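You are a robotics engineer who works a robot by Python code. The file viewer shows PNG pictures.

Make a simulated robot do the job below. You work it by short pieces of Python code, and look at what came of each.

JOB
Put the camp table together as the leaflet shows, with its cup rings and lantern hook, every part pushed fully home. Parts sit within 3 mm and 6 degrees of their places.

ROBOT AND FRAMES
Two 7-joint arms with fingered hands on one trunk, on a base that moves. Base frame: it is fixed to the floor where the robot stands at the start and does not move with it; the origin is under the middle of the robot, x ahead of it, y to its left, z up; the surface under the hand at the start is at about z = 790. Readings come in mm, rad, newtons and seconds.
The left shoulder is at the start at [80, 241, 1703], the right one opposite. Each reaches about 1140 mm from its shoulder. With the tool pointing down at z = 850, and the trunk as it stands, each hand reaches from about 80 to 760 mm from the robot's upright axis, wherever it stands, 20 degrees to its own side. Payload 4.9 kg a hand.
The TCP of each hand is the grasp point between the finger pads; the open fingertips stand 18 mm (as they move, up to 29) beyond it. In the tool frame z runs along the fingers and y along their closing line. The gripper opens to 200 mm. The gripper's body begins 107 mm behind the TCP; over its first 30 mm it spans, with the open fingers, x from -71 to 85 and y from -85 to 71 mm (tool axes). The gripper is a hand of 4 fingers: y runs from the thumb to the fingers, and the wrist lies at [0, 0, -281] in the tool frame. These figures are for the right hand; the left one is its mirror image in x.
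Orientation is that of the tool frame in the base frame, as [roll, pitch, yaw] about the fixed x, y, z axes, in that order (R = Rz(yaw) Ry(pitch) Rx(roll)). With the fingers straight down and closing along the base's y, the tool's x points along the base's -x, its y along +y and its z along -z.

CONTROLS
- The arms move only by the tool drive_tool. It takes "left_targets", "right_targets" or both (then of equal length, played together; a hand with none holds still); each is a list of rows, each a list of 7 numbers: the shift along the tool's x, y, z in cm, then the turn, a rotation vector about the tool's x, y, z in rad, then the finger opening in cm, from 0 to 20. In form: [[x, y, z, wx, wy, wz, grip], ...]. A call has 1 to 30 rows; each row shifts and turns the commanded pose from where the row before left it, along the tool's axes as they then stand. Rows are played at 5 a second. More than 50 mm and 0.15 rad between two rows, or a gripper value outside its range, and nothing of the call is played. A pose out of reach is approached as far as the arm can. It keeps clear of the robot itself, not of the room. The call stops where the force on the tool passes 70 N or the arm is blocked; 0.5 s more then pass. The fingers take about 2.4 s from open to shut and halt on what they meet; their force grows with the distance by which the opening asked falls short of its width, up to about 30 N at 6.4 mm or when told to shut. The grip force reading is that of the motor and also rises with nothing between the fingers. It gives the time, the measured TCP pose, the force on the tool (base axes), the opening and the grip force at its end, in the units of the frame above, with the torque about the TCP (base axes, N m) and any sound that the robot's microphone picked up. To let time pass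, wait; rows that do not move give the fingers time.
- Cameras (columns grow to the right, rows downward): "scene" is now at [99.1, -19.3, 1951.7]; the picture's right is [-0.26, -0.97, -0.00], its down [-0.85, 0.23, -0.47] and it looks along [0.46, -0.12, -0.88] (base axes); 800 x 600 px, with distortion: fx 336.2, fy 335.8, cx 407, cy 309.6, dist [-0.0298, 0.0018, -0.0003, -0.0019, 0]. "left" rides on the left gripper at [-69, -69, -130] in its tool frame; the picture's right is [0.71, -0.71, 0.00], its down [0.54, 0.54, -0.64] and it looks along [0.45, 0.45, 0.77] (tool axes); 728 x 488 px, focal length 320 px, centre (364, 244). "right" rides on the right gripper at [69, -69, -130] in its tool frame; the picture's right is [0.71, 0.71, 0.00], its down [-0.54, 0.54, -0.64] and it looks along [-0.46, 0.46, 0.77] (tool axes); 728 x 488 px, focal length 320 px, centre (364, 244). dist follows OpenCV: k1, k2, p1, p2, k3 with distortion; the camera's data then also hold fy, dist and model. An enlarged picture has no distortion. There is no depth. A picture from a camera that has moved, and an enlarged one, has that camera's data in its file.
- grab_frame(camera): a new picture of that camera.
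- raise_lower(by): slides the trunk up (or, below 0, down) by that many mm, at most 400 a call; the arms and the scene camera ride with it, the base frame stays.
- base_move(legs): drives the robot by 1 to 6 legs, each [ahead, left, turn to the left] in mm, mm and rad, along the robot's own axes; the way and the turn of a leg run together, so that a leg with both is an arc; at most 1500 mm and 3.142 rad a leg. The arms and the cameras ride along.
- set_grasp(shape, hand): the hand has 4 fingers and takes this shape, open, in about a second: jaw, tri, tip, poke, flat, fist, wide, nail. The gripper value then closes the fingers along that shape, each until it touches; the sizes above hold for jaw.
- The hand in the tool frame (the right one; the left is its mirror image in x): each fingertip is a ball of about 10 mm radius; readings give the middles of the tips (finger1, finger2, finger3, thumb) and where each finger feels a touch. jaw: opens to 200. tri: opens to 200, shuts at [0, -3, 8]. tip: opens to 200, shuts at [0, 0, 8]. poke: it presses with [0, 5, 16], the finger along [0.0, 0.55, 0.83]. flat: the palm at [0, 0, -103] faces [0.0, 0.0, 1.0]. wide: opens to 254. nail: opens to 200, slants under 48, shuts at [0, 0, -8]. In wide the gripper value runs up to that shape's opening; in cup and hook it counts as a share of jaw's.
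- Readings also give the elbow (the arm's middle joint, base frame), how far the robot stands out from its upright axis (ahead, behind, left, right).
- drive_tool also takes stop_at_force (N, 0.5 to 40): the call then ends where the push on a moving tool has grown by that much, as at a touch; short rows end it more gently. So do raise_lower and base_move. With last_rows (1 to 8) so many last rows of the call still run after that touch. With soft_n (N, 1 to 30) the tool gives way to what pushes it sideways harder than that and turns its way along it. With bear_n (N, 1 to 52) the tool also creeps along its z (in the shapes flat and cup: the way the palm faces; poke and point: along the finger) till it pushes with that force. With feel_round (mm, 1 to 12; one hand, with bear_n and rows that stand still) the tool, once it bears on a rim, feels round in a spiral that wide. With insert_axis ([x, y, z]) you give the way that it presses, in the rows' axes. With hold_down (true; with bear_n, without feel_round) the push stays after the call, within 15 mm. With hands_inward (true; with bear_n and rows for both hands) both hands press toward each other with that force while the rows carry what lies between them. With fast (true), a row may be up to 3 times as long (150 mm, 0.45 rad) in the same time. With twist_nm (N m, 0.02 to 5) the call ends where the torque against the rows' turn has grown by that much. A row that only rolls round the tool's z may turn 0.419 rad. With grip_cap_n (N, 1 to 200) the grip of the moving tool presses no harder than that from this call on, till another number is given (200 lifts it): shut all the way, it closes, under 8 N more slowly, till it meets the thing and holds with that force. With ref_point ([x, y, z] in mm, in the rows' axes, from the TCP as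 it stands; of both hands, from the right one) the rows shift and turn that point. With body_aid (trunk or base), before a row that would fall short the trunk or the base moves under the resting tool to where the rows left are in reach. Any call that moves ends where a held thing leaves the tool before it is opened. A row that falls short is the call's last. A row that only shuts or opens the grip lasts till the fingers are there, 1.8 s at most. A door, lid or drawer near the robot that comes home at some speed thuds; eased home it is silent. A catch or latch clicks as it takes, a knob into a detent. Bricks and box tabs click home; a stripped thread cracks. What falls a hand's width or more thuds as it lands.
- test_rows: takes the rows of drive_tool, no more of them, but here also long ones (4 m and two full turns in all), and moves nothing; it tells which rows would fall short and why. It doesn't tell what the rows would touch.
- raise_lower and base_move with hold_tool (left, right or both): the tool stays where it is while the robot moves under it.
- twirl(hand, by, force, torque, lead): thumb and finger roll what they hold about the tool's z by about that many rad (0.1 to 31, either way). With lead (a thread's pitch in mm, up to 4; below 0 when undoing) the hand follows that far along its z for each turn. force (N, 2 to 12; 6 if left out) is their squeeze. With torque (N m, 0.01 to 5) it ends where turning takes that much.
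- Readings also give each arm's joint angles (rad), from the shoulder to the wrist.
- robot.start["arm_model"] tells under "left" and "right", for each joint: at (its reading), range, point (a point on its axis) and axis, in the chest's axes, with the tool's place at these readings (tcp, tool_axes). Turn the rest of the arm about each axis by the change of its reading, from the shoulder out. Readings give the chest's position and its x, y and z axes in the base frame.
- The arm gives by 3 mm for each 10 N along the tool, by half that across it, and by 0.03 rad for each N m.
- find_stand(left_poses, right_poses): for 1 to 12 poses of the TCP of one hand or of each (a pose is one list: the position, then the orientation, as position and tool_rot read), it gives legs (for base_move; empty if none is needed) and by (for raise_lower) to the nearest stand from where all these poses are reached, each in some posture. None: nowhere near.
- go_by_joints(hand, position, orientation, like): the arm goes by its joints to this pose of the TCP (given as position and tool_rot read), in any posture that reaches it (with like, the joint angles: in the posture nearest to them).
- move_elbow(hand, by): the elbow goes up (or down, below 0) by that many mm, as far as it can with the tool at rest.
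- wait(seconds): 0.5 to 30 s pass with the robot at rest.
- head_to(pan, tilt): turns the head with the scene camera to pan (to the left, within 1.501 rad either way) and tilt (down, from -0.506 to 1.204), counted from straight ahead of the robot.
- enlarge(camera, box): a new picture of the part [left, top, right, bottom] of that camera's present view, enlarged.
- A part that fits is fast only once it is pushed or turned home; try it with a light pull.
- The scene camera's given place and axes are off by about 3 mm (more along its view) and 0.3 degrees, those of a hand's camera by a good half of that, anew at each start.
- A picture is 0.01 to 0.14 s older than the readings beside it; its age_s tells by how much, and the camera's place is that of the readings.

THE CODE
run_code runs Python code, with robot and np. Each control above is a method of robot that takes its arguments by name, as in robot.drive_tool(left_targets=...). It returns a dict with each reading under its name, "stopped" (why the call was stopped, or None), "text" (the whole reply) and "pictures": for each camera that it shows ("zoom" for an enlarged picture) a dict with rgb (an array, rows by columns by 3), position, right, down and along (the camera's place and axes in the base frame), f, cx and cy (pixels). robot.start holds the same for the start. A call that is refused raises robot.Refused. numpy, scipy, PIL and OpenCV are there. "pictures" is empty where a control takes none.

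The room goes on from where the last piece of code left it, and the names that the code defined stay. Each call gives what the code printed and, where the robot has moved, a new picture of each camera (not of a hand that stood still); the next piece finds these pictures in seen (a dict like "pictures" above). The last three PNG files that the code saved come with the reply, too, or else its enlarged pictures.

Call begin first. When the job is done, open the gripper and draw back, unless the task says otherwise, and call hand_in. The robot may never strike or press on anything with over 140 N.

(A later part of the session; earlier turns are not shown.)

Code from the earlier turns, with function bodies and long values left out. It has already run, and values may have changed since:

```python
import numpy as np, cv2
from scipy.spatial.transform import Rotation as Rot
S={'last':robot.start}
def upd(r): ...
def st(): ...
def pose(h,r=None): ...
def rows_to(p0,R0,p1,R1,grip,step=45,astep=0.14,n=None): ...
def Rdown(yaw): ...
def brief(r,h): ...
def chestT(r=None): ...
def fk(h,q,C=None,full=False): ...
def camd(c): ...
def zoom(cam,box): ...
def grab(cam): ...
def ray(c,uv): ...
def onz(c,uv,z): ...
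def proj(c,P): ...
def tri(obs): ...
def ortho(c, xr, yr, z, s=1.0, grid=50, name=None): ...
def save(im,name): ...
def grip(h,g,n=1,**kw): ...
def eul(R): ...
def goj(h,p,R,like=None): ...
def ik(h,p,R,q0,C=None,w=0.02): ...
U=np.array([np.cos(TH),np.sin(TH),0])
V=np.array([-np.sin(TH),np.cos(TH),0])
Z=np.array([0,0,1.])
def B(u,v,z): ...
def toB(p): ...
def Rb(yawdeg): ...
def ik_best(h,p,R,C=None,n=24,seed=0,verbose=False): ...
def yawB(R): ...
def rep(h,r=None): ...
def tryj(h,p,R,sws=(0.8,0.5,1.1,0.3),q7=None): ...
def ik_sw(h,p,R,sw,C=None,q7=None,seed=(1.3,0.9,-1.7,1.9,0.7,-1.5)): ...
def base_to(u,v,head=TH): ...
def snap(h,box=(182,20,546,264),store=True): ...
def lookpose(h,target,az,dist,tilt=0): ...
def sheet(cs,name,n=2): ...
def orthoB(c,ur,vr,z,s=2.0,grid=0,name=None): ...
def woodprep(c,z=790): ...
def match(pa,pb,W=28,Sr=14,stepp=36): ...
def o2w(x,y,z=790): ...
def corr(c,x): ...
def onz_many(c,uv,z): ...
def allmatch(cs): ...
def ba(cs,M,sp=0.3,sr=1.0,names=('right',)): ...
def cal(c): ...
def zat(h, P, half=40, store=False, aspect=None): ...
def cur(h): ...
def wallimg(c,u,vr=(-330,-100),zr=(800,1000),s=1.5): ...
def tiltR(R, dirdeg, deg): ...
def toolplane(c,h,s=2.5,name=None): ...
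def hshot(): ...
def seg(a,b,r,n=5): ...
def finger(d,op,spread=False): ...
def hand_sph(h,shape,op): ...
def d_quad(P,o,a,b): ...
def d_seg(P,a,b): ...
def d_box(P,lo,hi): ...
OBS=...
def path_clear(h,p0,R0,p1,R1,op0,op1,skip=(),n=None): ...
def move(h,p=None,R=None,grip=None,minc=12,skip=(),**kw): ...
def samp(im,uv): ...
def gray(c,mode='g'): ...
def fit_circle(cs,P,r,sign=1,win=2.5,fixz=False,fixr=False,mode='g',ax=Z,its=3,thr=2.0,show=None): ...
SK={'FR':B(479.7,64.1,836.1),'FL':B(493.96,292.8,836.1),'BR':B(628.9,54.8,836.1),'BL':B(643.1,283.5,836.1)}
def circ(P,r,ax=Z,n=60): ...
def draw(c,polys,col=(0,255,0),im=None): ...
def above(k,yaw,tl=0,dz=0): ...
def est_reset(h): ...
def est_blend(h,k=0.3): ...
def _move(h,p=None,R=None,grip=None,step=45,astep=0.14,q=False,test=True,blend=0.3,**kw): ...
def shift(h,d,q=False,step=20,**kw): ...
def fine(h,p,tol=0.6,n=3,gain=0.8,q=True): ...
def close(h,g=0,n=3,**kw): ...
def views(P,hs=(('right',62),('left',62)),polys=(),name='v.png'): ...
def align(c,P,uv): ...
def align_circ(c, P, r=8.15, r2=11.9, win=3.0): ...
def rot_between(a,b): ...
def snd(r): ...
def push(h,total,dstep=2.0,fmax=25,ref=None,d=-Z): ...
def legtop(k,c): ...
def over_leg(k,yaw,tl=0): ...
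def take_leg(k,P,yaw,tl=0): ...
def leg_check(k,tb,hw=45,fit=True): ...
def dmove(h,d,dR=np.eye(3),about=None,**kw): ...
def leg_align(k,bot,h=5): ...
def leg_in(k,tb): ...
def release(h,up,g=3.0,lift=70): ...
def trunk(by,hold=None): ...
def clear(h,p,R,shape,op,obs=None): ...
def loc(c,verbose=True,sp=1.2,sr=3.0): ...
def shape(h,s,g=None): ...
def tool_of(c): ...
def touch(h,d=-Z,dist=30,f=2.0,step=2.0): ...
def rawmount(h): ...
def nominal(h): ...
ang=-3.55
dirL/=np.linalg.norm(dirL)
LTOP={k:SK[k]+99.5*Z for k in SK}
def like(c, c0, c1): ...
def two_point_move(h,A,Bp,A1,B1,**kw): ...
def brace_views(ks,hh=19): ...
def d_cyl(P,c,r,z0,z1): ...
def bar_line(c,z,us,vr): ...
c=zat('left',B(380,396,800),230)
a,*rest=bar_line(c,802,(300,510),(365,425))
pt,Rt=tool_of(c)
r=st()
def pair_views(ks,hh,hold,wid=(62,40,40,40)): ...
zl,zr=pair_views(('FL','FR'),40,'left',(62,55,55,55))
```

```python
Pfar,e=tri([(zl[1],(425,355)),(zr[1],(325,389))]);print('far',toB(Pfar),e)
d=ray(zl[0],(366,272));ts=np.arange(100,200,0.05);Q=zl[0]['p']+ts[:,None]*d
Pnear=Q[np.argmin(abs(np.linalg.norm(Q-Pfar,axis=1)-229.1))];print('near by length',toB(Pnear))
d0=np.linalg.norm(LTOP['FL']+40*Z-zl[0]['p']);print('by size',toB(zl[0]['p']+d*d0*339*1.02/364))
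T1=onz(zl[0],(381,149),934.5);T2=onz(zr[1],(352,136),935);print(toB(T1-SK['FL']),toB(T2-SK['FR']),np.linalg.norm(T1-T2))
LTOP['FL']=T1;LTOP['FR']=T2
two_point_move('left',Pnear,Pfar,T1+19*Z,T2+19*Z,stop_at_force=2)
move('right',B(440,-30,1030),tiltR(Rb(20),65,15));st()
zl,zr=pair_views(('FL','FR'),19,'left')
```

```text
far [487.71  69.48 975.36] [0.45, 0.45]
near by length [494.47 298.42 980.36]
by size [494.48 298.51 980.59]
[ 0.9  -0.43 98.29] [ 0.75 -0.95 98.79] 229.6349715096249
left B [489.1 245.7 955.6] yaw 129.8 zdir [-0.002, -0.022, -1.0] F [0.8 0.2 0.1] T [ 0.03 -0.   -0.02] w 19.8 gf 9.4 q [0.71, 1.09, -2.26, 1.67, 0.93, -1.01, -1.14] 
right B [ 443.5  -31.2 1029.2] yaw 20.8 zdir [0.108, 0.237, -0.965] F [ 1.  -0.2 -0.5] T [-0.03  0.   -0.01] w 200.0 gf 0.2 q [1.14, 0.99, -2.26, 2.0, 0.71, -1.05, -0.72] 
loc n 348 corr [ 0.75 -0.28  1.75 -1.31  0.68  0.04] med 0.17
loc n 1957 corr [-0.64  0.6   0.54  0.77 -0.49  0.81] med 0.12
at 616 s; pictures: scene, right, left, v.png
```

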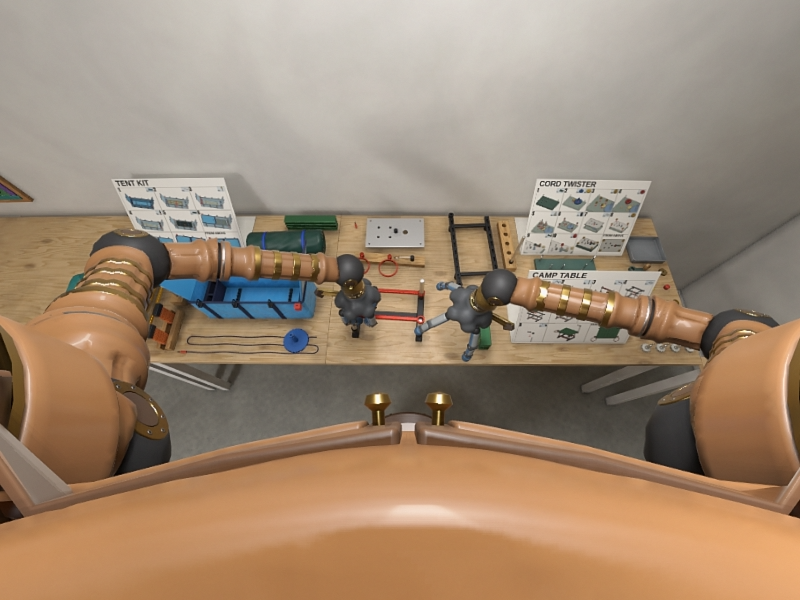

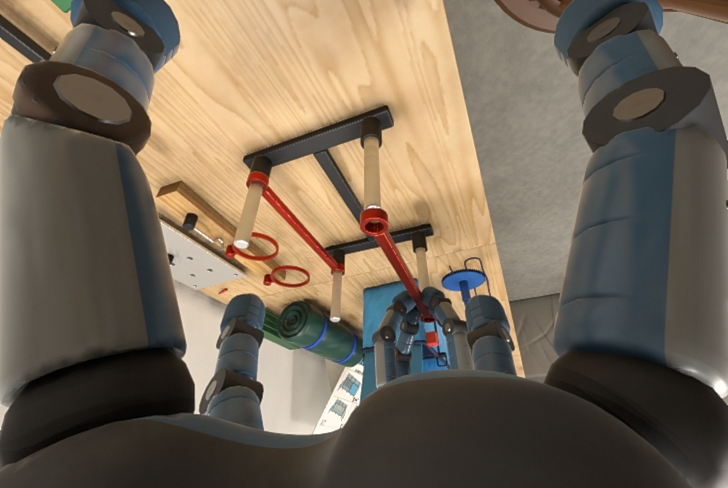

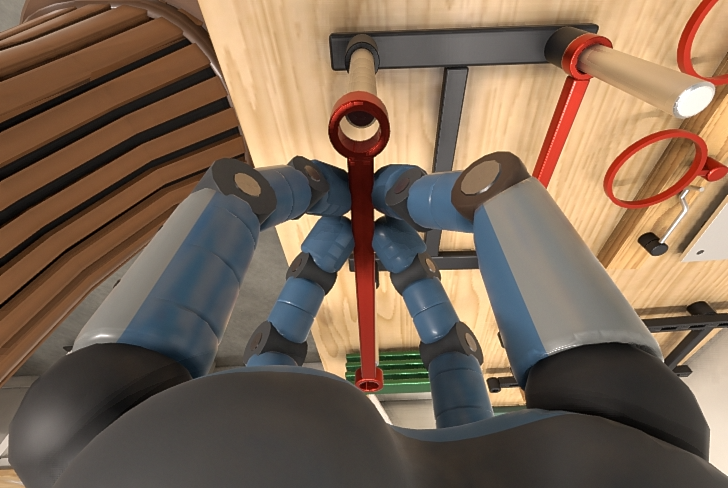

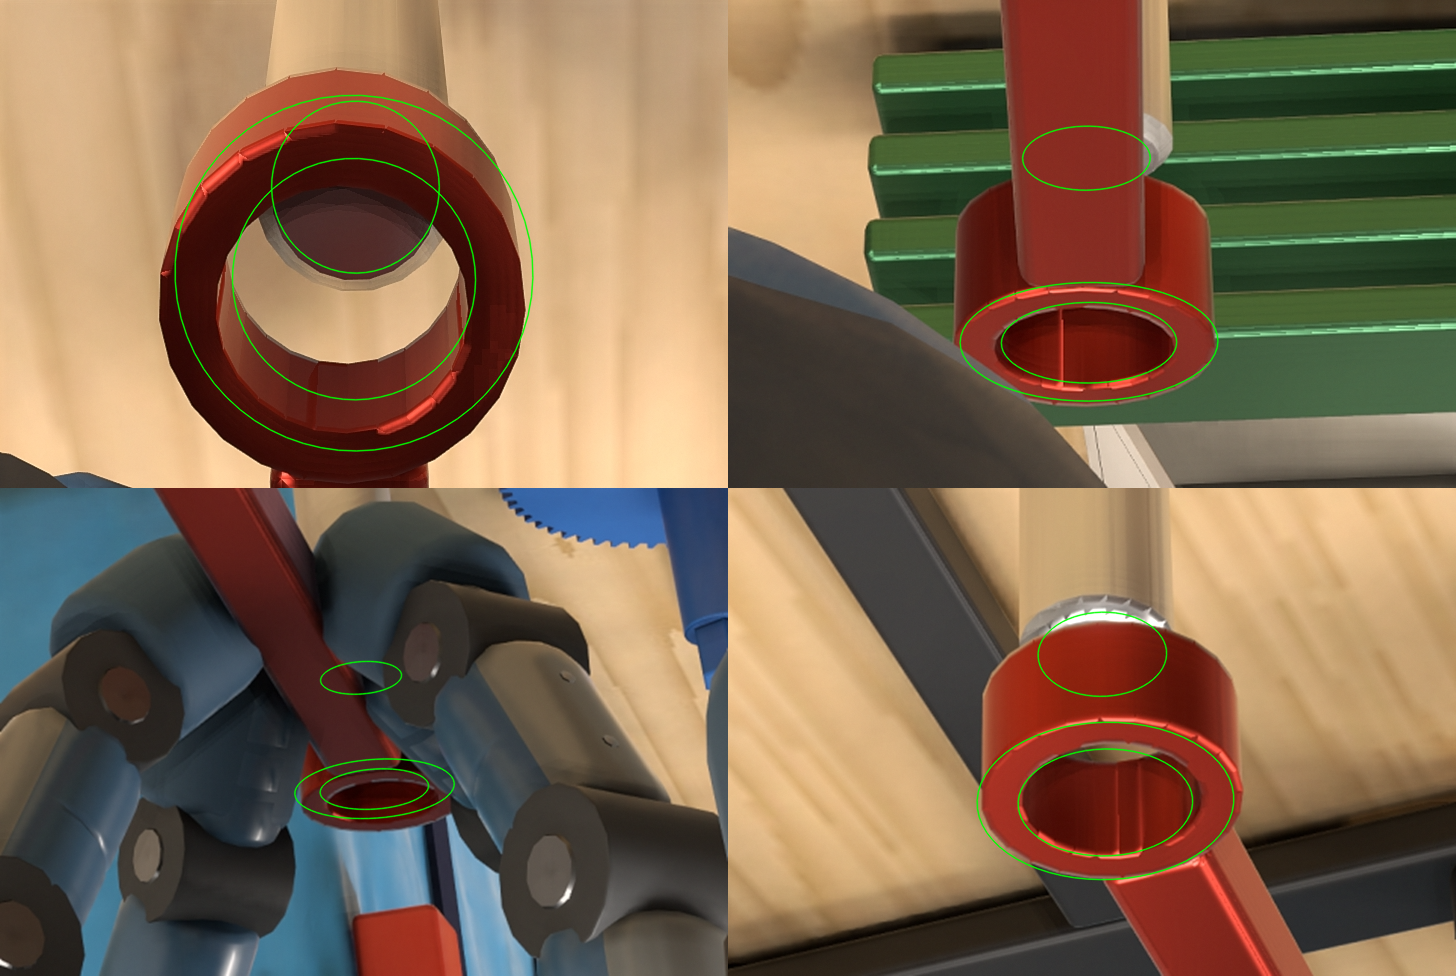

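```python
Pfar,e=tri([(zl[1],(357,347)),(zr[1],(384,312))]);Pnear,e2=tri([(zl[0],(342,305)),(zr[0],(376,316))])
T2=T2+0.65*U;LTOP['FR']=T2
print(toB(Pnear-T1),toB(Pfar-T2),e,e2,np.linalg.norm(Pfar-Pnear))
two_point_move('left',Pnear,Pfar,T1+18*Z,T2+17*Z,stop_at_force=2)
shift('left',[0,0,-15],step=2,stop_at_force=2.5);r=st();print(r['left_mean force'],r.get('left_touch'))
zl,zr=pair_views(('FL','FR'),2.5,'left')
```

```text
[-0.53 -0.38 21.76] [-1.27 -0.27 19.17] [0.33, 0.33] [0.27, 0.27] 229.546668640944
left B [491.2 246.8 951.5] yaw 129.9 zdir [-0.0, -0.032, -1.0] F [-0.1  0.2 -1. ] T [ 0.02  0.01 -0.03] w 19.8 gf 10.5 q [0.72, 1.09, -2.26, 1.66, 0.94, -0.99, -1.15] 
left B [490.7 246.7 937.6] yaw 129.9 zdir [-0.004, -0.029, -1.0] F [ 0.7  0.3 -1. ] T [0.02 0.01 0.  ] w 19.8 gf 10.0 q [0.71, 1.07, -2.26, 1.62, 0.93, -0.98, -1.16] 
[-0.09, 0.28, -0.46] [[-13.7, -3.9, 6.9], [3.5, 11.7, 6.4], [13.0, 4.5, 6.6], [-5.3, -13.2, 7.5]]
loc n 303 corr [ 1.7   0.83  1.02 -1.29  1.49  0.34] med 0.16
loc n 1879 corr [-0.46  0.63  0.47  0.63 -0.49  0.72] med 0.12
at 619 s; pictures: scene, left, v.png
```

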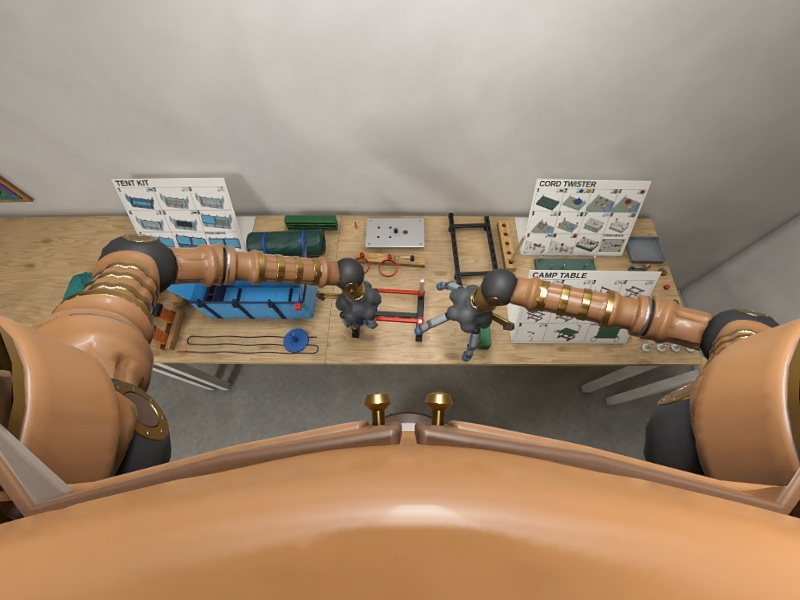

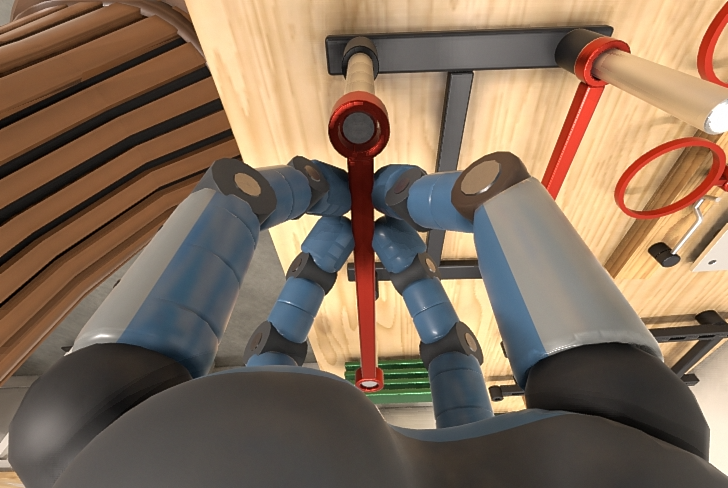

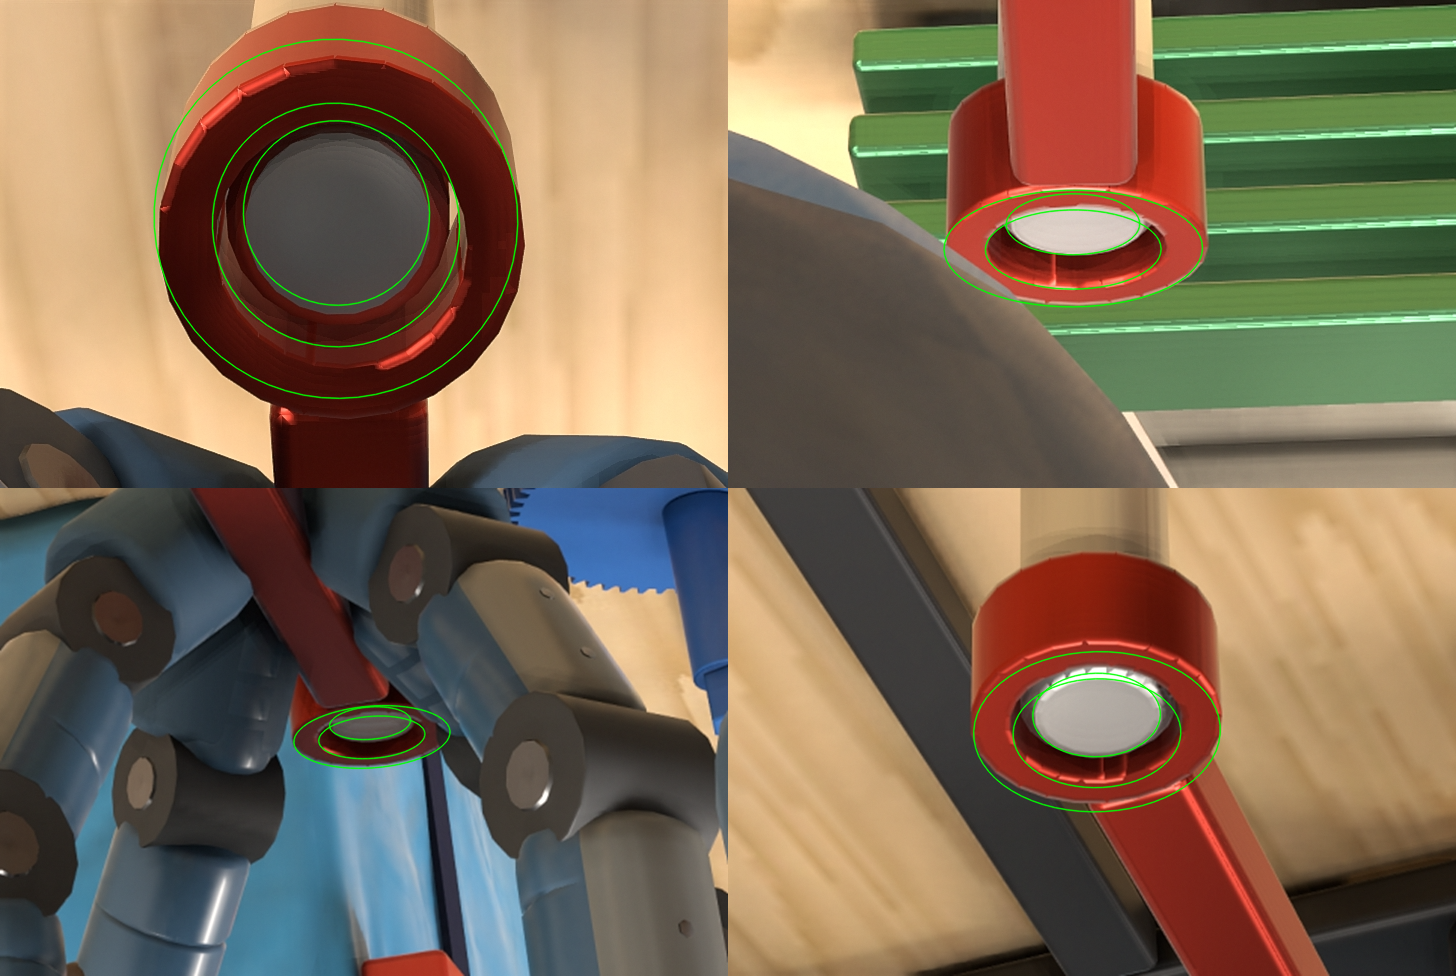

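```python
r=shift('left',B(-0.3,0.3,-40),step=5,stop_at_force=3)
if not r['stopped']: r=shift('left',B(0,0,-42),step=5,stop_at_force=3)
if not r['stopped']: r=push('left',20,2,12)
print(r.get('left_touch'))
sheet([zat('right',SK[k]+5*Z,40) for k in ('FR','FL')],'v.png')
```

```text
left B [491.2 245.9 897.9] yaw 129.9 zdir [-0.003, -0.029, -1.0] F [-0.3  1.6 -0.2] T [0.06 0.03 0.03] w 19.9 gf 10.4 q [0.68, 1.01, -2.27, 1.51, 0.92, -0.92, -1.2] 
left B [491.3 244.7 854.6] yaw 129.9 zdir [-0.002, -0.031, -1.0] F [-0.2  1.6 -0.1] T [0.02 0.03 0.04] w 19.9 gf 10.2 q [0.65, 0.94, -2.28, 1.38, 0.92, -0.86, -1.25] 
  z 853.4 F [0.2 1.7 0.1] T [0.02 0.06 0.02] w 19.3 
  z 850.2 F [0.1 1.2 0. ] T [-0.01 -0.    0.02] w 19.3 
  z 848.0 F [0.  1.5 0.1] T [ 0.06 -0.02 -0.03] w 19.3 
  z 848.4 F [-0.6  2.   2.9] T [ 0.07 -0.02  0.01] w 19.5 
  z 848.1 F [-1.3  2.7  7.7] T [0.01 0.02 0.03] w 19.7 
  z 847.6 F [-1.6  2.9 12.2] T [ 0.07 -0.01 -0.03] w 20.4 
[[-13.1, -3.7, 7.5], [4.0, 11.3, 6.9], [12.6, 4.2, 6.3], [-5.1, -11.8, 7.4]]
at 632 s; pictures: scene, left, v.png
```

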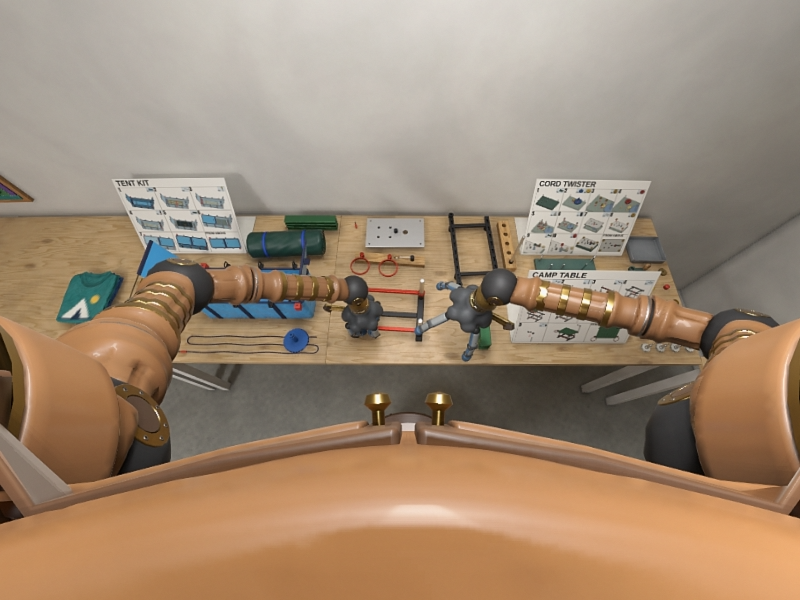

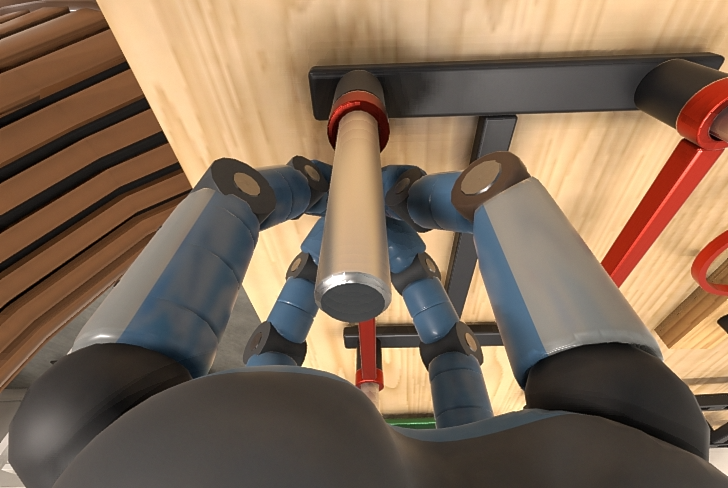

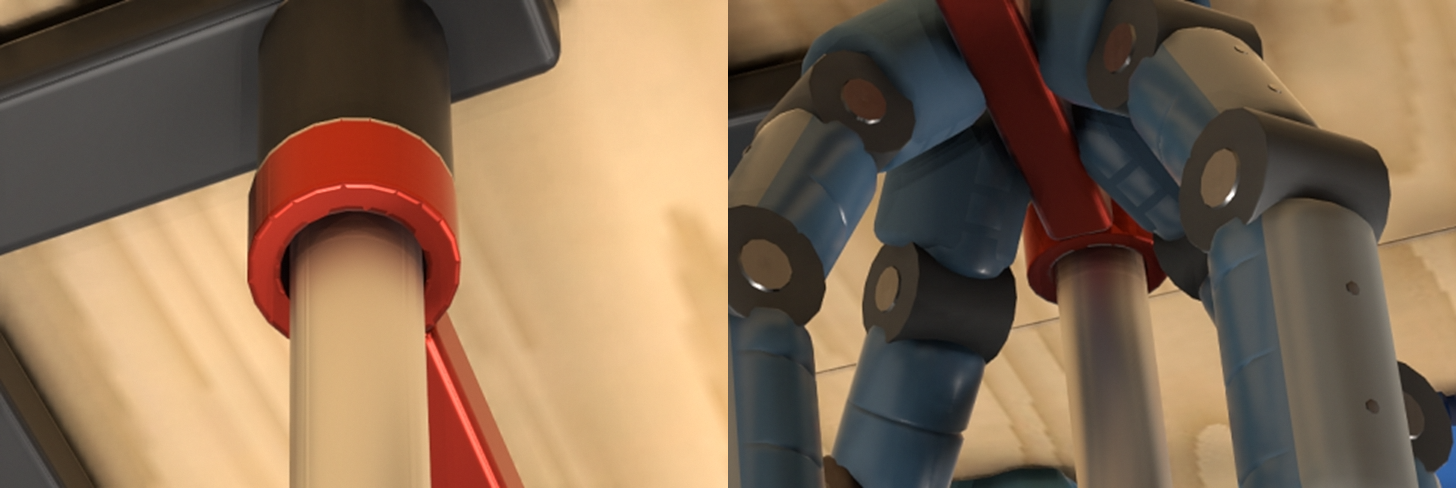

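```python
release('left',4.5,3.4,0)
shift('left',[0,0,130],step=15)
move('left',B(400,330,1060),Rb(165),minc=5);grip('left',20,3)
move('right',B(480,-50,1080),Rb(0))
base_to(70,80);est_reset('left');est_reset('right')
FV=[]
tgF=B(835,-165,820)
for p,R in [(B(740,-150,1060),Rb(-45)),(B(820,-40,1030),tiltR(Rb(-135),-90,-5)),(B(720,-40,980),tiltR(Rb(-90),-45,8)),(B(860,-150,1070),tiltR(Rb(-135),-90,-25))]:
    try: move('right',p,R);st();FV.append(loc(zat('right',tgF,200)))
    except RuntimeError as e:print(e)
sheet(FV,'v.png')
```

```text
left B [491.8 244.6 847.3] yaw 129.8 zdir [-0.003, -0.03, -1.0] F [-0.4  0.5 -0.1] T [-0.01 -0.02 -0.02] w 34.1 gf 0.1 q [0.64, 0.93, -2.27, 1.35, 0.92, -0.85, -1.26] 
   tips [[-27.3, -0.4, 8.2], [-0.3, 26.9, 8.5], [25.9, 0.5, 7.9], [0.7, -26.5, 8.3]]
left B [489.  244.3 977.5] yaw 129.8 zdir [-0.0, -0.03, -1.0] F [-0.3  0.4 -0.1] T [0.   0.   0.05] w 34.1 gf 0.1 q [0.73, 1.12, -2.24, 1.72, 0.94, -1.03, -1.13] 
left B [ 397.6  329.9 1059.7] yaw 164.9 zdir [-0.0, -0.002, -1.0] F [-0.5 -0.5  0.5] T [-0.03 -0.03  0.  ] w 34.1 gf 0.0 q [1.11, 1.17, -2.3, 2.12, 0.81, -1.24, -0.54] 
right B [ 481.8  -48.9 1078.5] yaw 0.0 zdir [-0.004, -0.001, -1.0] F [0.4 0.2 0.9] T [-0.04  0.01  0.03] w 200.0 gf 0.1 q [0.97, 0.97, -2.01, 1.96, 0.85, -1.46, -0.4] 
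robot B [74.8  76.67  0.  ] -14.55312799632291 None
right B [ 737.3 -149.4 1061.3] yaw -45.3 zdir [-0.006, 0.007, -1.0] F [ 0.7  0.1 -0.9] T [ 0.02 -0.01  0.05] w 200.0 gf 0.0 q [0.87, 0.89, -1.67, 1.51, 0.9, -1.45, -0.06] 
loc n 744 corr [ 1.53  0.1  -0.11 -0.74 -0.29  0.4 ] med 0.11
right B [ 819.3  -39.8 1032. ] yaw -134.7 zdir [0.006, 0.084, -0.996] F [-0.2  1.1  0.7] T [-0.01  0.02 -0.01] w 200.0 gf 0.0 q [0.45, 0.75, -1.21, 1.13, 0.76, -1.42, 1.34] 
loc n 627 corr [-0.1  -1.85  0.55  1.19 -0.05  0.63] med 0.12
right B [719.6 -41.7 981.8] yaw -89.6 zdir [0.101, -0.101, -0.99] F [-0.4  0.2 -0.5] T [ 0.03 -0.03 -0.05] w 200.0 gf 0.1 q [0.66, 0.69, -1.62, 1.41, 0.56, -1.42, 0.88] 
loc n 455 corr [ 0.65 -0.73 -1.88  1.5   0.62  0.48] med 0.1
right B [ 861.2 -150.4 1070.4] yaw -132.3 zdir [0.001, 0.423, -0.906] F [-0.4 -0.2  0.3] T [-0.02 -0.01  0.03] w 200.0 gf 0.0 q [0.61, 0.82, -1.08, 0.95, 1.14, -1.37, 0.92] 
loc n 697 corr [-0.35 -1.13 -1.21  3.   -0.12 -0.33] med 0.15
at 656 s; pictures: scene, right, left, v.png
```

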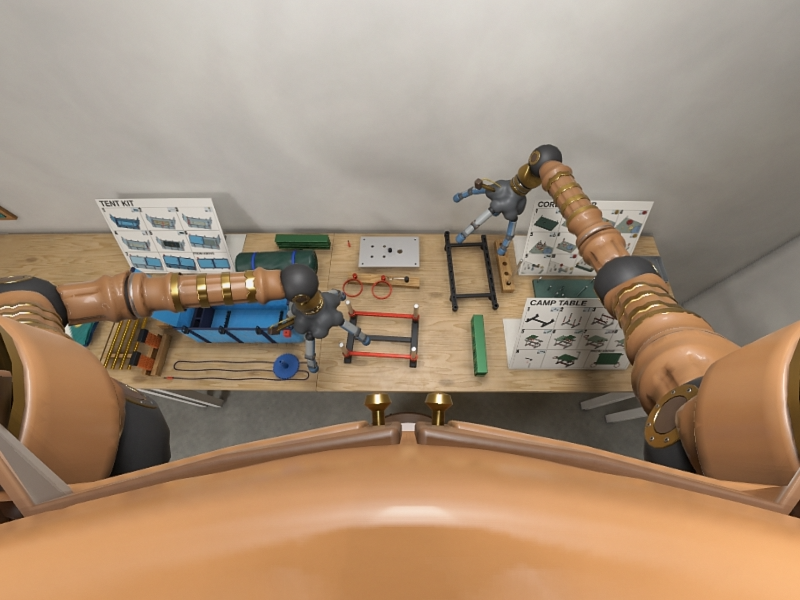

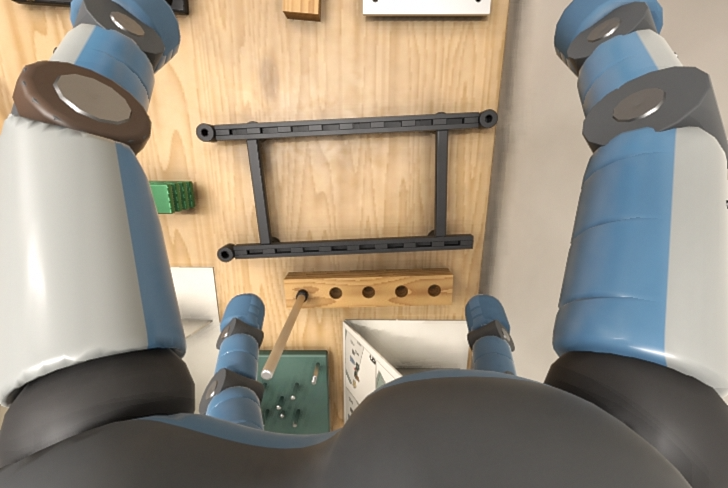

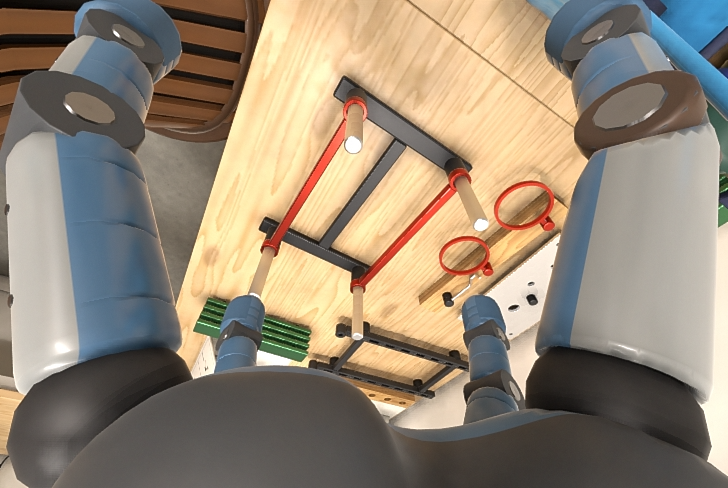

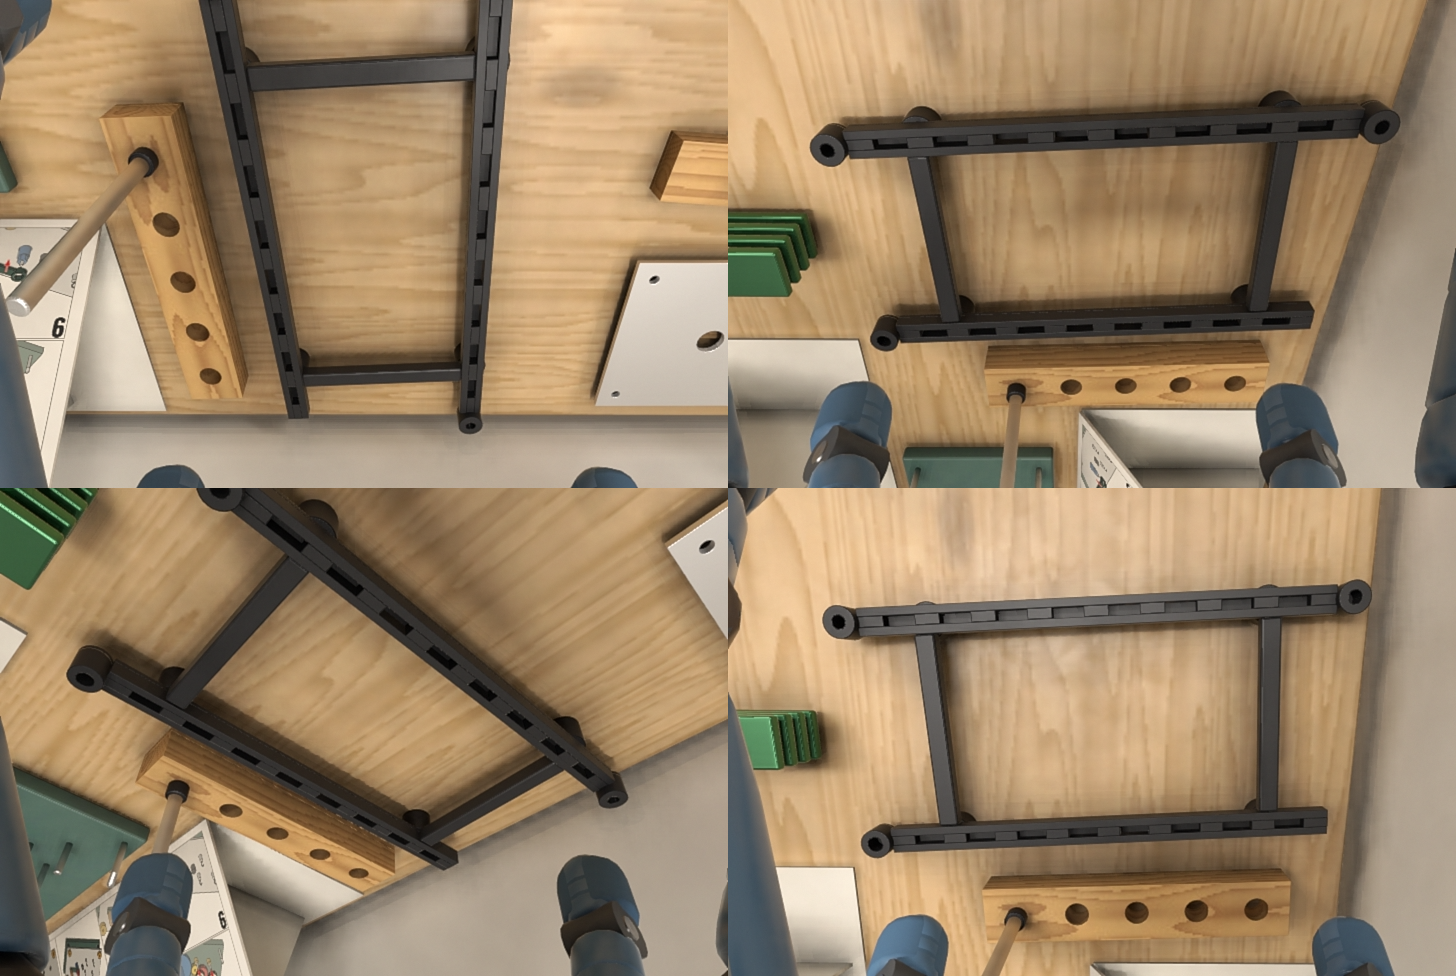

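```python
FB={}
for k,o in {'A':[(1,(101,150)),(3,(111,134)),(2,(222,6))],'B':[(0,(470,425)),(1,(653,126)),(2,(613,310)),(3,(627,108))],'C':[(1,(155,340)),(2,(86,189)),(3,(148,356))]}.items():
    P,e=tri([(FV[i],uv) for i,uv in o]);P2,r_,e2,n=fit_circle(FV,P,4.5,win=1.2);P3,r3,e3,n=fit_circle(FV,P,10,sign=0,win=1.5);print(k,toB(P),e,toB(P2),r_,toB(P3),r3);FB[k]=P
print(np.linalg.norm(FB['A']-FB['B']),np.linalg.norm(FB['A']-FB['C']),np.degrees(np.arctan2(*toB(FB['B']-FB['A'])[[1,0]])))
c0=zat('right',tgF,200);c1=FV[3]
zs=[like(zat('right',P,62),c0,c1) for P in (FB['A']+(FB['B']-FB['A'])*0.15,FB['A']+(FB['B']-FB['A'])*0.5,FB['A']+(FB['B']-FB['A'])*0.85,FB['C']+(FB['B']-FB['A'])*0.15)]
def gam(im,g=0.55): return (255*(im/255.)**g).astype(np.uint8)
sheet([gam(z['rgb']) for z in zs],'v.png')
```

```text
A [674.46 -91.15 832.78] [0.77, 0.54, 0.44] [672.7  -91.09 831.12] 4.246330971967269 [672.6  -91.24 831.22] 10.192968458722277
B [1003.09  -74.8   829.64] [0.19, 0.09, 0.14, 0.06] [1002.61  -75.05  831.2 ] 4.016222367983774 [1002.81  -75.01  830.73] 10.323522711543136
C [ 679.8  -240.47  829.48] [0.7, 0.6, 0.3] [ 680.02 -240.1   831.33] 4.9972551625903066 [ 679.9  -240.26  830.97] 10.202088801750609
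329.0482011771927 149.45289459035033 2.8476778035704022
at 656 s; pictures: v.png
```

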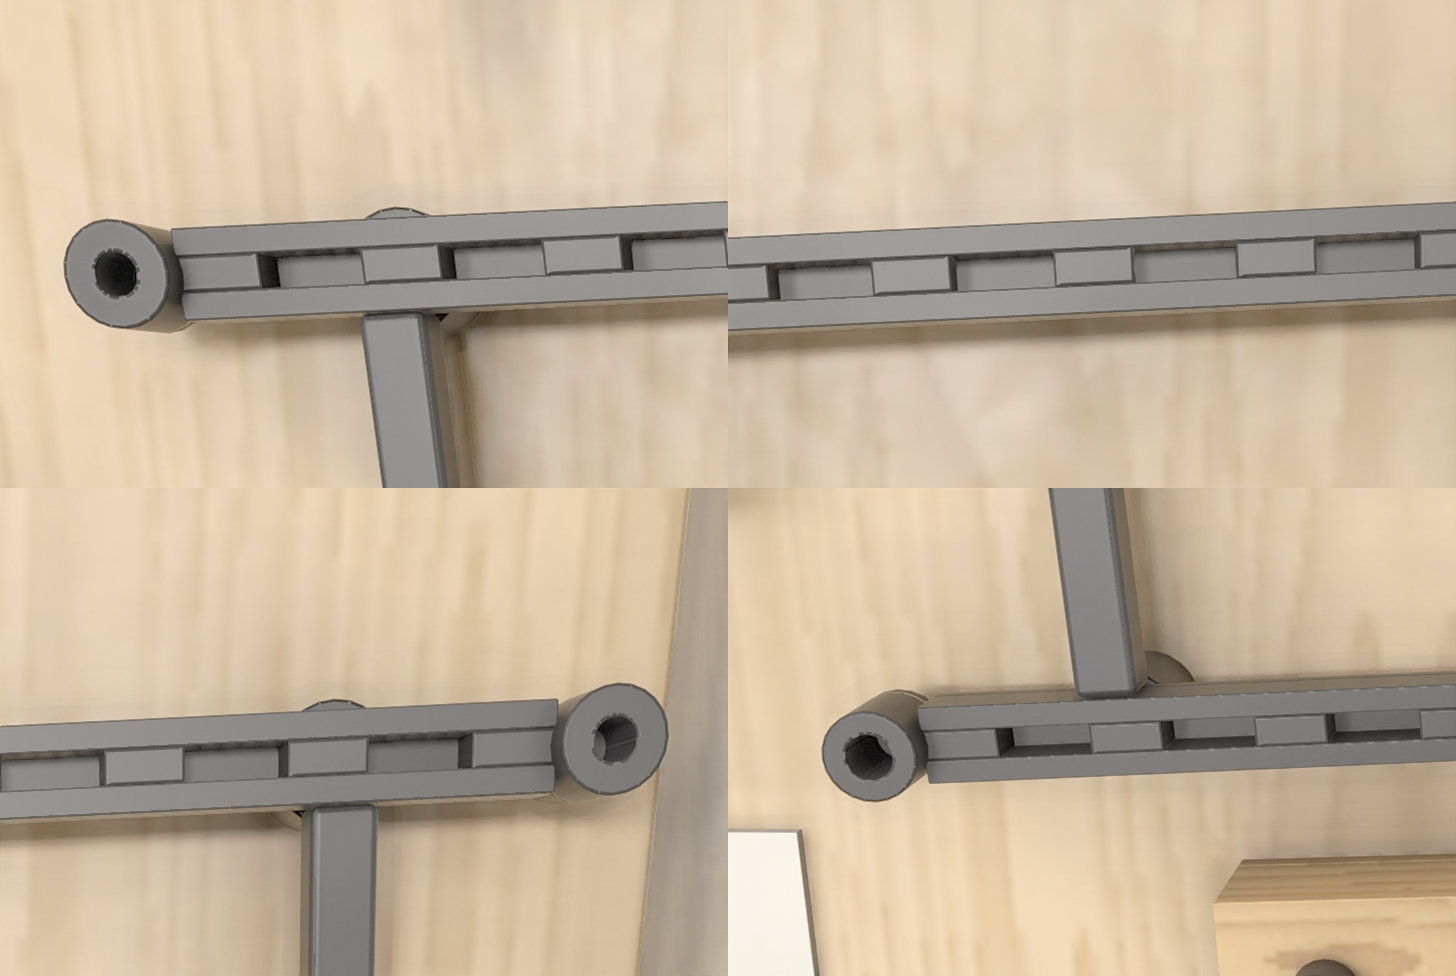

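```python
FB={'A':B(672.65,-91.15,831.1),'B':B(1002.7,-75.03,831.1),'C':B(679.96,-240.2,831.1)}
ex=FB['B']-FB['A'];ex/=np.linalg.norm(ex);ey=np.cross(Z,ex);F0=(FB['A']+FB['B'])/2-ey*74.65;F0[2]=0
def orthoF(c,O,ex,ey,xr,yr,z,s=4.0,grid=0):
    XX,YY=np.meshgrid(np.arange(xr[0],xr[1],1/s),np.arange(yr[1],yr[0],-1/s))
    P=O*[1,1,0]+XX.reshape(-1,1)*ex+YY.reshape(-1,1)*ey+z*Z;uv=proj(c,P).astype(np.float32)
    im=cv2.remap(np.ascontiguousarray(c['rgb']),uv[:,0].reshape(XX.shape),uv[:,1].reshape(XX.shape),cv2.INTER_CUBIC)
    if grid:
        im=gam(im)
        for x_ in np.arange(np.ceil(xr[0]/grid)*grid,xr[1],grid):
            k=int(round((x_-xr[0])*s));cv2.line(im,(k,0),(k,10),(0,0,255),1);cv2.putText(im,str(int(x_)),(k+2,12),0,0.35,(0,0,255),1)
        for y_ in np.arange(np.ceil(yr[0]/5)*5,yr[1],5):
            k=int(round((yr[1]-y_)*s));cv2.line(im,(0,k),(10,k),(0,0,255),1);cv2.putText(im,str(int(y_)),(12,k+4),0,0.35,(0,0,255),1)
    return im
res=[]
for z in np.arange(822,834,0.5):
    ims=[orthoF(c,F0,ex,ey,(-100,100),(69,80),z,3).astype(float).mean(2) for c in FV]
    ims=[cv2.GaussianBlur(i,(0,0),1)-cv2.GaussianBlur(i,(0,0),6) for i in ims]
    res.append((z,round(np.mean([np.corrcoef(ims[i].ravel(),ims[j].ravel())[0,1] for i in range(4) for j in range(i)]),3)))
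print([(float(a),float(b)) for a,b in res]);zr_=max(res,key=lambda a:a[1])[0]
ims=[orthoF(zs[0],F0,ex,ey,(-180,-50),(58,92),zr_,10,10),orthoF(zs[1],F0,ex,ey,(-65,65),(58,92),zr_,10,10),orthoF(zs[2],F0,ex,ey,(50,180),(58,92),zr_,10,10)]
save(np.vstack(ims),'v.png')
```

```text
[(822.0, 0.351), (822.5, 0.435), (823.0, 0.517), (823.5, 0.58), (824.0, 0.608), (824.5, 0.592), (825.0, 0.538), (825.5, 0.464), (826.0, 0.387), (826.5, 0.323), (827.0, 0.277), (827.5, 0.249), (828.0, 0.236), (828.5, 0.232), (829.0, 0.232), (829.5, 0.241), (830.0, 0.26), (830.5, 0.284), (831.0, 0.291), (831.5, 0.281), (832.0, 0.27), (832.5, 0.257), (833.0, 0.23), (833.5, 0.185)]
at 656 s; pictures: v.png
```

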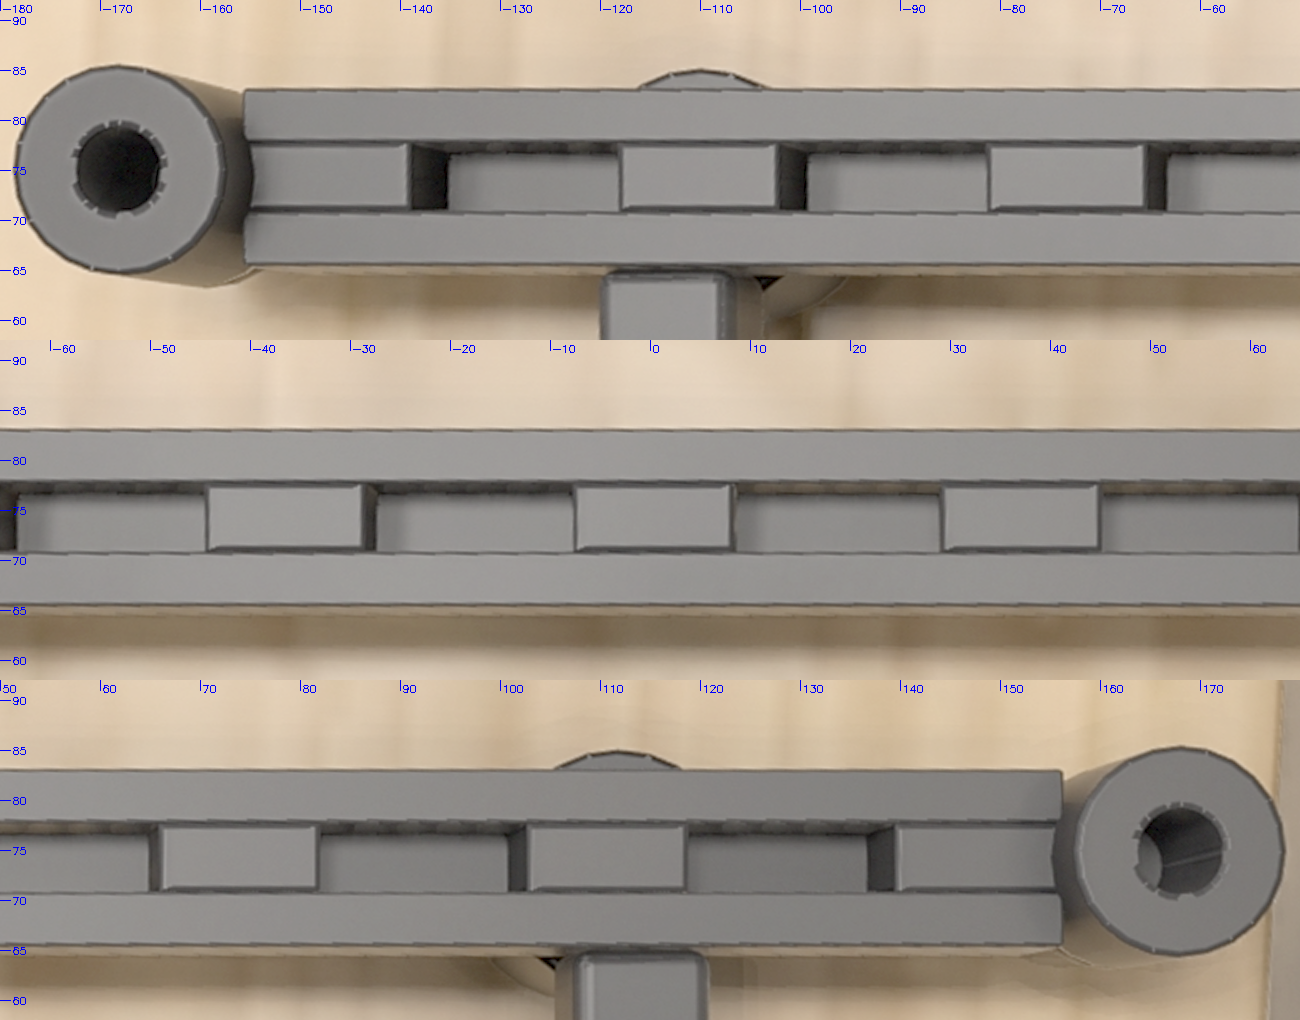

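```python
move('right',B(760,-120,1060),Rb(-45))
move('left',B(440,330,1100),Rb(140))
move('left',B(430,540,1120),Rb(138))
OBS['rack']=lambda P:d_box(P,[750,-322,791],[983,-273,822.5])
trunk(-150,'right')
fyaw=np.degrees(np.arctan2(ex@V,ex@U));gF=F0+Z*822.0;print(fyaw,toB(gF))
print({k:v for k,v in clear('right',gF,Rb(fyaw),'jaw',180).items() if v<60})
move('right',gF+B(-10,30,200),Rb(fyaw),grip=18.2)
move('right',gF+Z*45,Rb(fyaw),minc=8);st()
c=loc(zat('right',gF+B(40,40,0),230));pt,Rt=tool_of(c);print(toB(pt-gF),yawB(Rt)-fyaw,toB(Rt[:,2]))
```

```text
right B [ 758.8 -118.7 1060. ] yaw -44.8 zdir [-0.001, 0.0, -1.0] F [ 0.9  1.3 -0.1] T [ 0.01 -0.02 -0.03] w 200.0 gf 0.1 q [0.77, 0.86, -1.59, 1.44, 0.87, -1.47, -0.07] 
Traceback (most recent call last):
  File "code100", line 3, in <module>
    move('left',B(440,330,1100),Rb(140))
    ~~~~^^^^^^^^^^^^^^^^^^^^^^^^^^^^^^^^
  File "code34", line 21, in move
    if bad: raise RuntimeError('too close: '+str(bad))
            ^^^^^^^^^^^^^^^^^^^^^^^^^^^^^^^^^^^^^^^^^^
RuntimeError: too close: {'flap': 7.2}
at 659 s; pictures: scene, right
```

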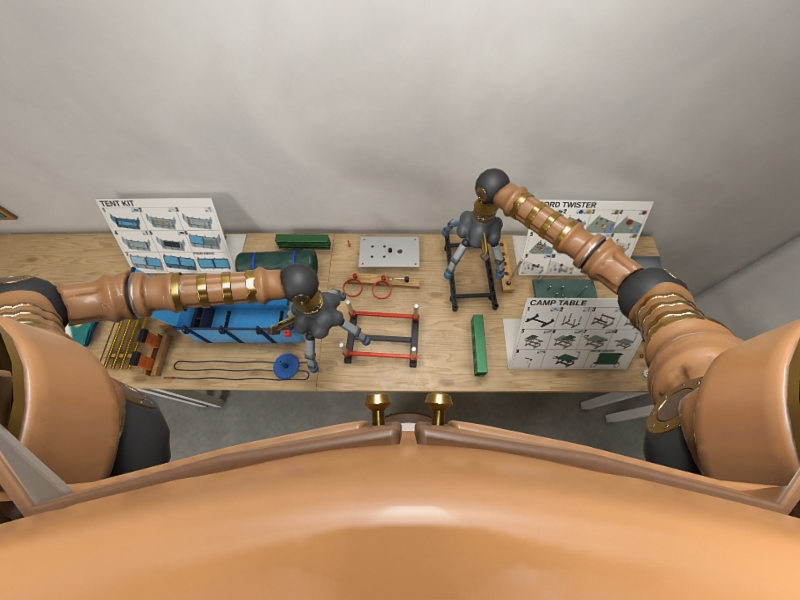

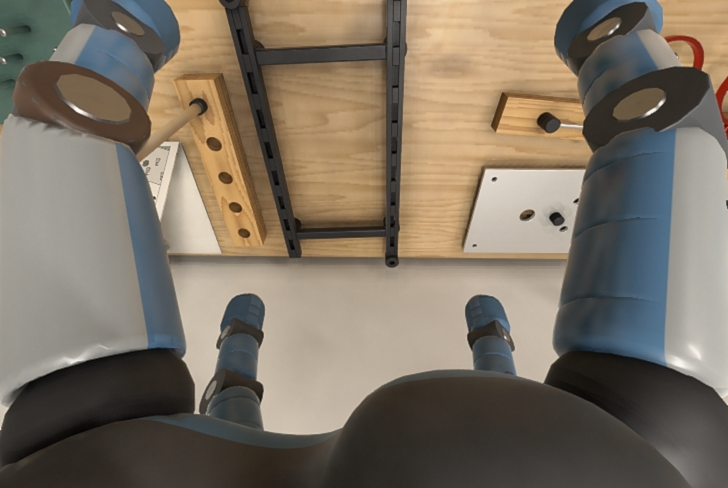

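```python
def ride_check(d,hands=('left','right'),minc=12,skip=()):
    for h in hands:
        p,R=pose(h);w=S['last'][h+'_gripper_width']
        bad={k:v for k,v in path_clear(h,p,R,p+d,R,w,w,skip=('other',)+tuple(skip)).items() if v<minc}
        if bad: raise RuntimeError(h+' would be too close: '+str(bad))
_base_to=base_to;_trunk=trunk
def base_to(u,v,**kw):
    x,y,hd=S['last']['robot x, y, heading'];ride_check((B(u,v,0)-[x,y,0])*1.1,**kw);r=_base_to(u,v);est_reset('left');est_reset('right');return r
def trunk(by,hold=None,**kw):
    ride_check(Z*by,[h for h in ('left','right') if hold not in (h,'both')],**kw);_trunk(by,hold)
move('left',B(425,290,1070),None,minc=5)
move('left',B(420,330,1100),Rb(138))
move('left',B(420,540,1120),Rb(138))
OBS['rack']=lambda P:d_box(P,[750,-322,791],[983,-273,822.5])
trunk(-150,'right')
fyaw=np.degrees(np.arctan2(ex@V,ex@U));gF=F0+Z*822.0;print(fyaw,toB(gF))
print({k:v for k,v in clear('right',gF,Rb(fyaw),'jaw',180).items() if v<60})
move('right',gF+B(-10,30,200),Rb(fyaw),grip=18.2)
move('right',gF+Z*45,Rb(fyaw),minc=8);st()
c=loc(zat('right',gF+B(40,40,0),230));pt,Rt=tool_of(c);print(toB(pt-gF),yawB(Rt)-fyaw,toB(Rt[:,2]))
```

```text
left B [ 424.6  290.2 1070.1] yaw 164.9 zdir [0.002, -0.002, -1.0] F [ 0.3  0.2 -0.1] T [-0.04  0.06  0.04] w 199.0 gf 0.0 q [1.15, 1.14, -2.4, 2.26, 0.68, -1.31, -0.42] 
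left B [ 419.2  331.2 1100.9] yaw 137.9 zdir [0.005, -0.004, -1.0] F [-0.1 -0.2  0.4] T [-0.01 -0.    0.01] w 199.0 gf 0.0 q [1.1, 1.36, -2.46, 2.34, 0.73, -1.15, -0.78] 
left B [ 419.1  539.2 1119.9] yaw 137.9 zdir [-0.0, 0.001, -1.0] F [0.7 0.5 0.2] T [0.   0.   0.04] w 199.0 gf 0.1 q [1.5, 1.59, -2.44, 2.23, 0.94, -0.91, -1.36] 
trunk [95.3, 59.8, 1552.3] None
left B [420.9 538.4 970.7] yaw 137.9 zdir [0.002, 0.001, -1.0] F [-0.4 -0.7  1.1] T [-0.01 -0.01  0.01] w 199.0 gf 0.1 q [1.5, 1.58, -2.44, 2.23, 0.94, -0.91, -1.37] 
right B [ 759.3 -118.3 1060.9] yaw -45.1 zdir [-0.0, -0.002, -1.0] F [ 1.5 -0.3 -0.1] T [ 0.02 -0.03  0.04] w 200.0 gf 0.0 q [0.79, 1.0, -1.48, 1.67, 1.0, -1.7, 0.04] 
2.7961660589212216 [ 841.32 -157.65  822.  ]
{'pole': 36.6, 'rack': 3.5}
right B [ 831.  -126.1 1021. ] yaw 3.0 zdir [0.004, -0.005, -1.0] F [-0.1  0.1  0.7] T [ 0.   -0.01  0.  ] w 179.8 gf 0.0 q [0.66, 1.11, -1.55, 1.37, 1.1, -1.5, -0.9] 
right B [ 841.6 -157.7  866.6] yaw 2.9 zdir [0.001, -0.001, -1.0] F [ 0.3 -0.5  0.4] T [ 0.02 -0.03  0.01] w 179.9 gf 0.2 q [0.57, 0.97, -1.6, 1.0, 1.06, -1.24, -1.09] 
loc n 225 corr [ 1.87  1.87  1.35 -0.28  0.46  1.1 ] med 0.15
[-0.54  0.87 44.16] 0.08788597659913577 [ 0.  0. -1.]
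at 670 s; pictures: scene, right, left, 853_zoom.png
```

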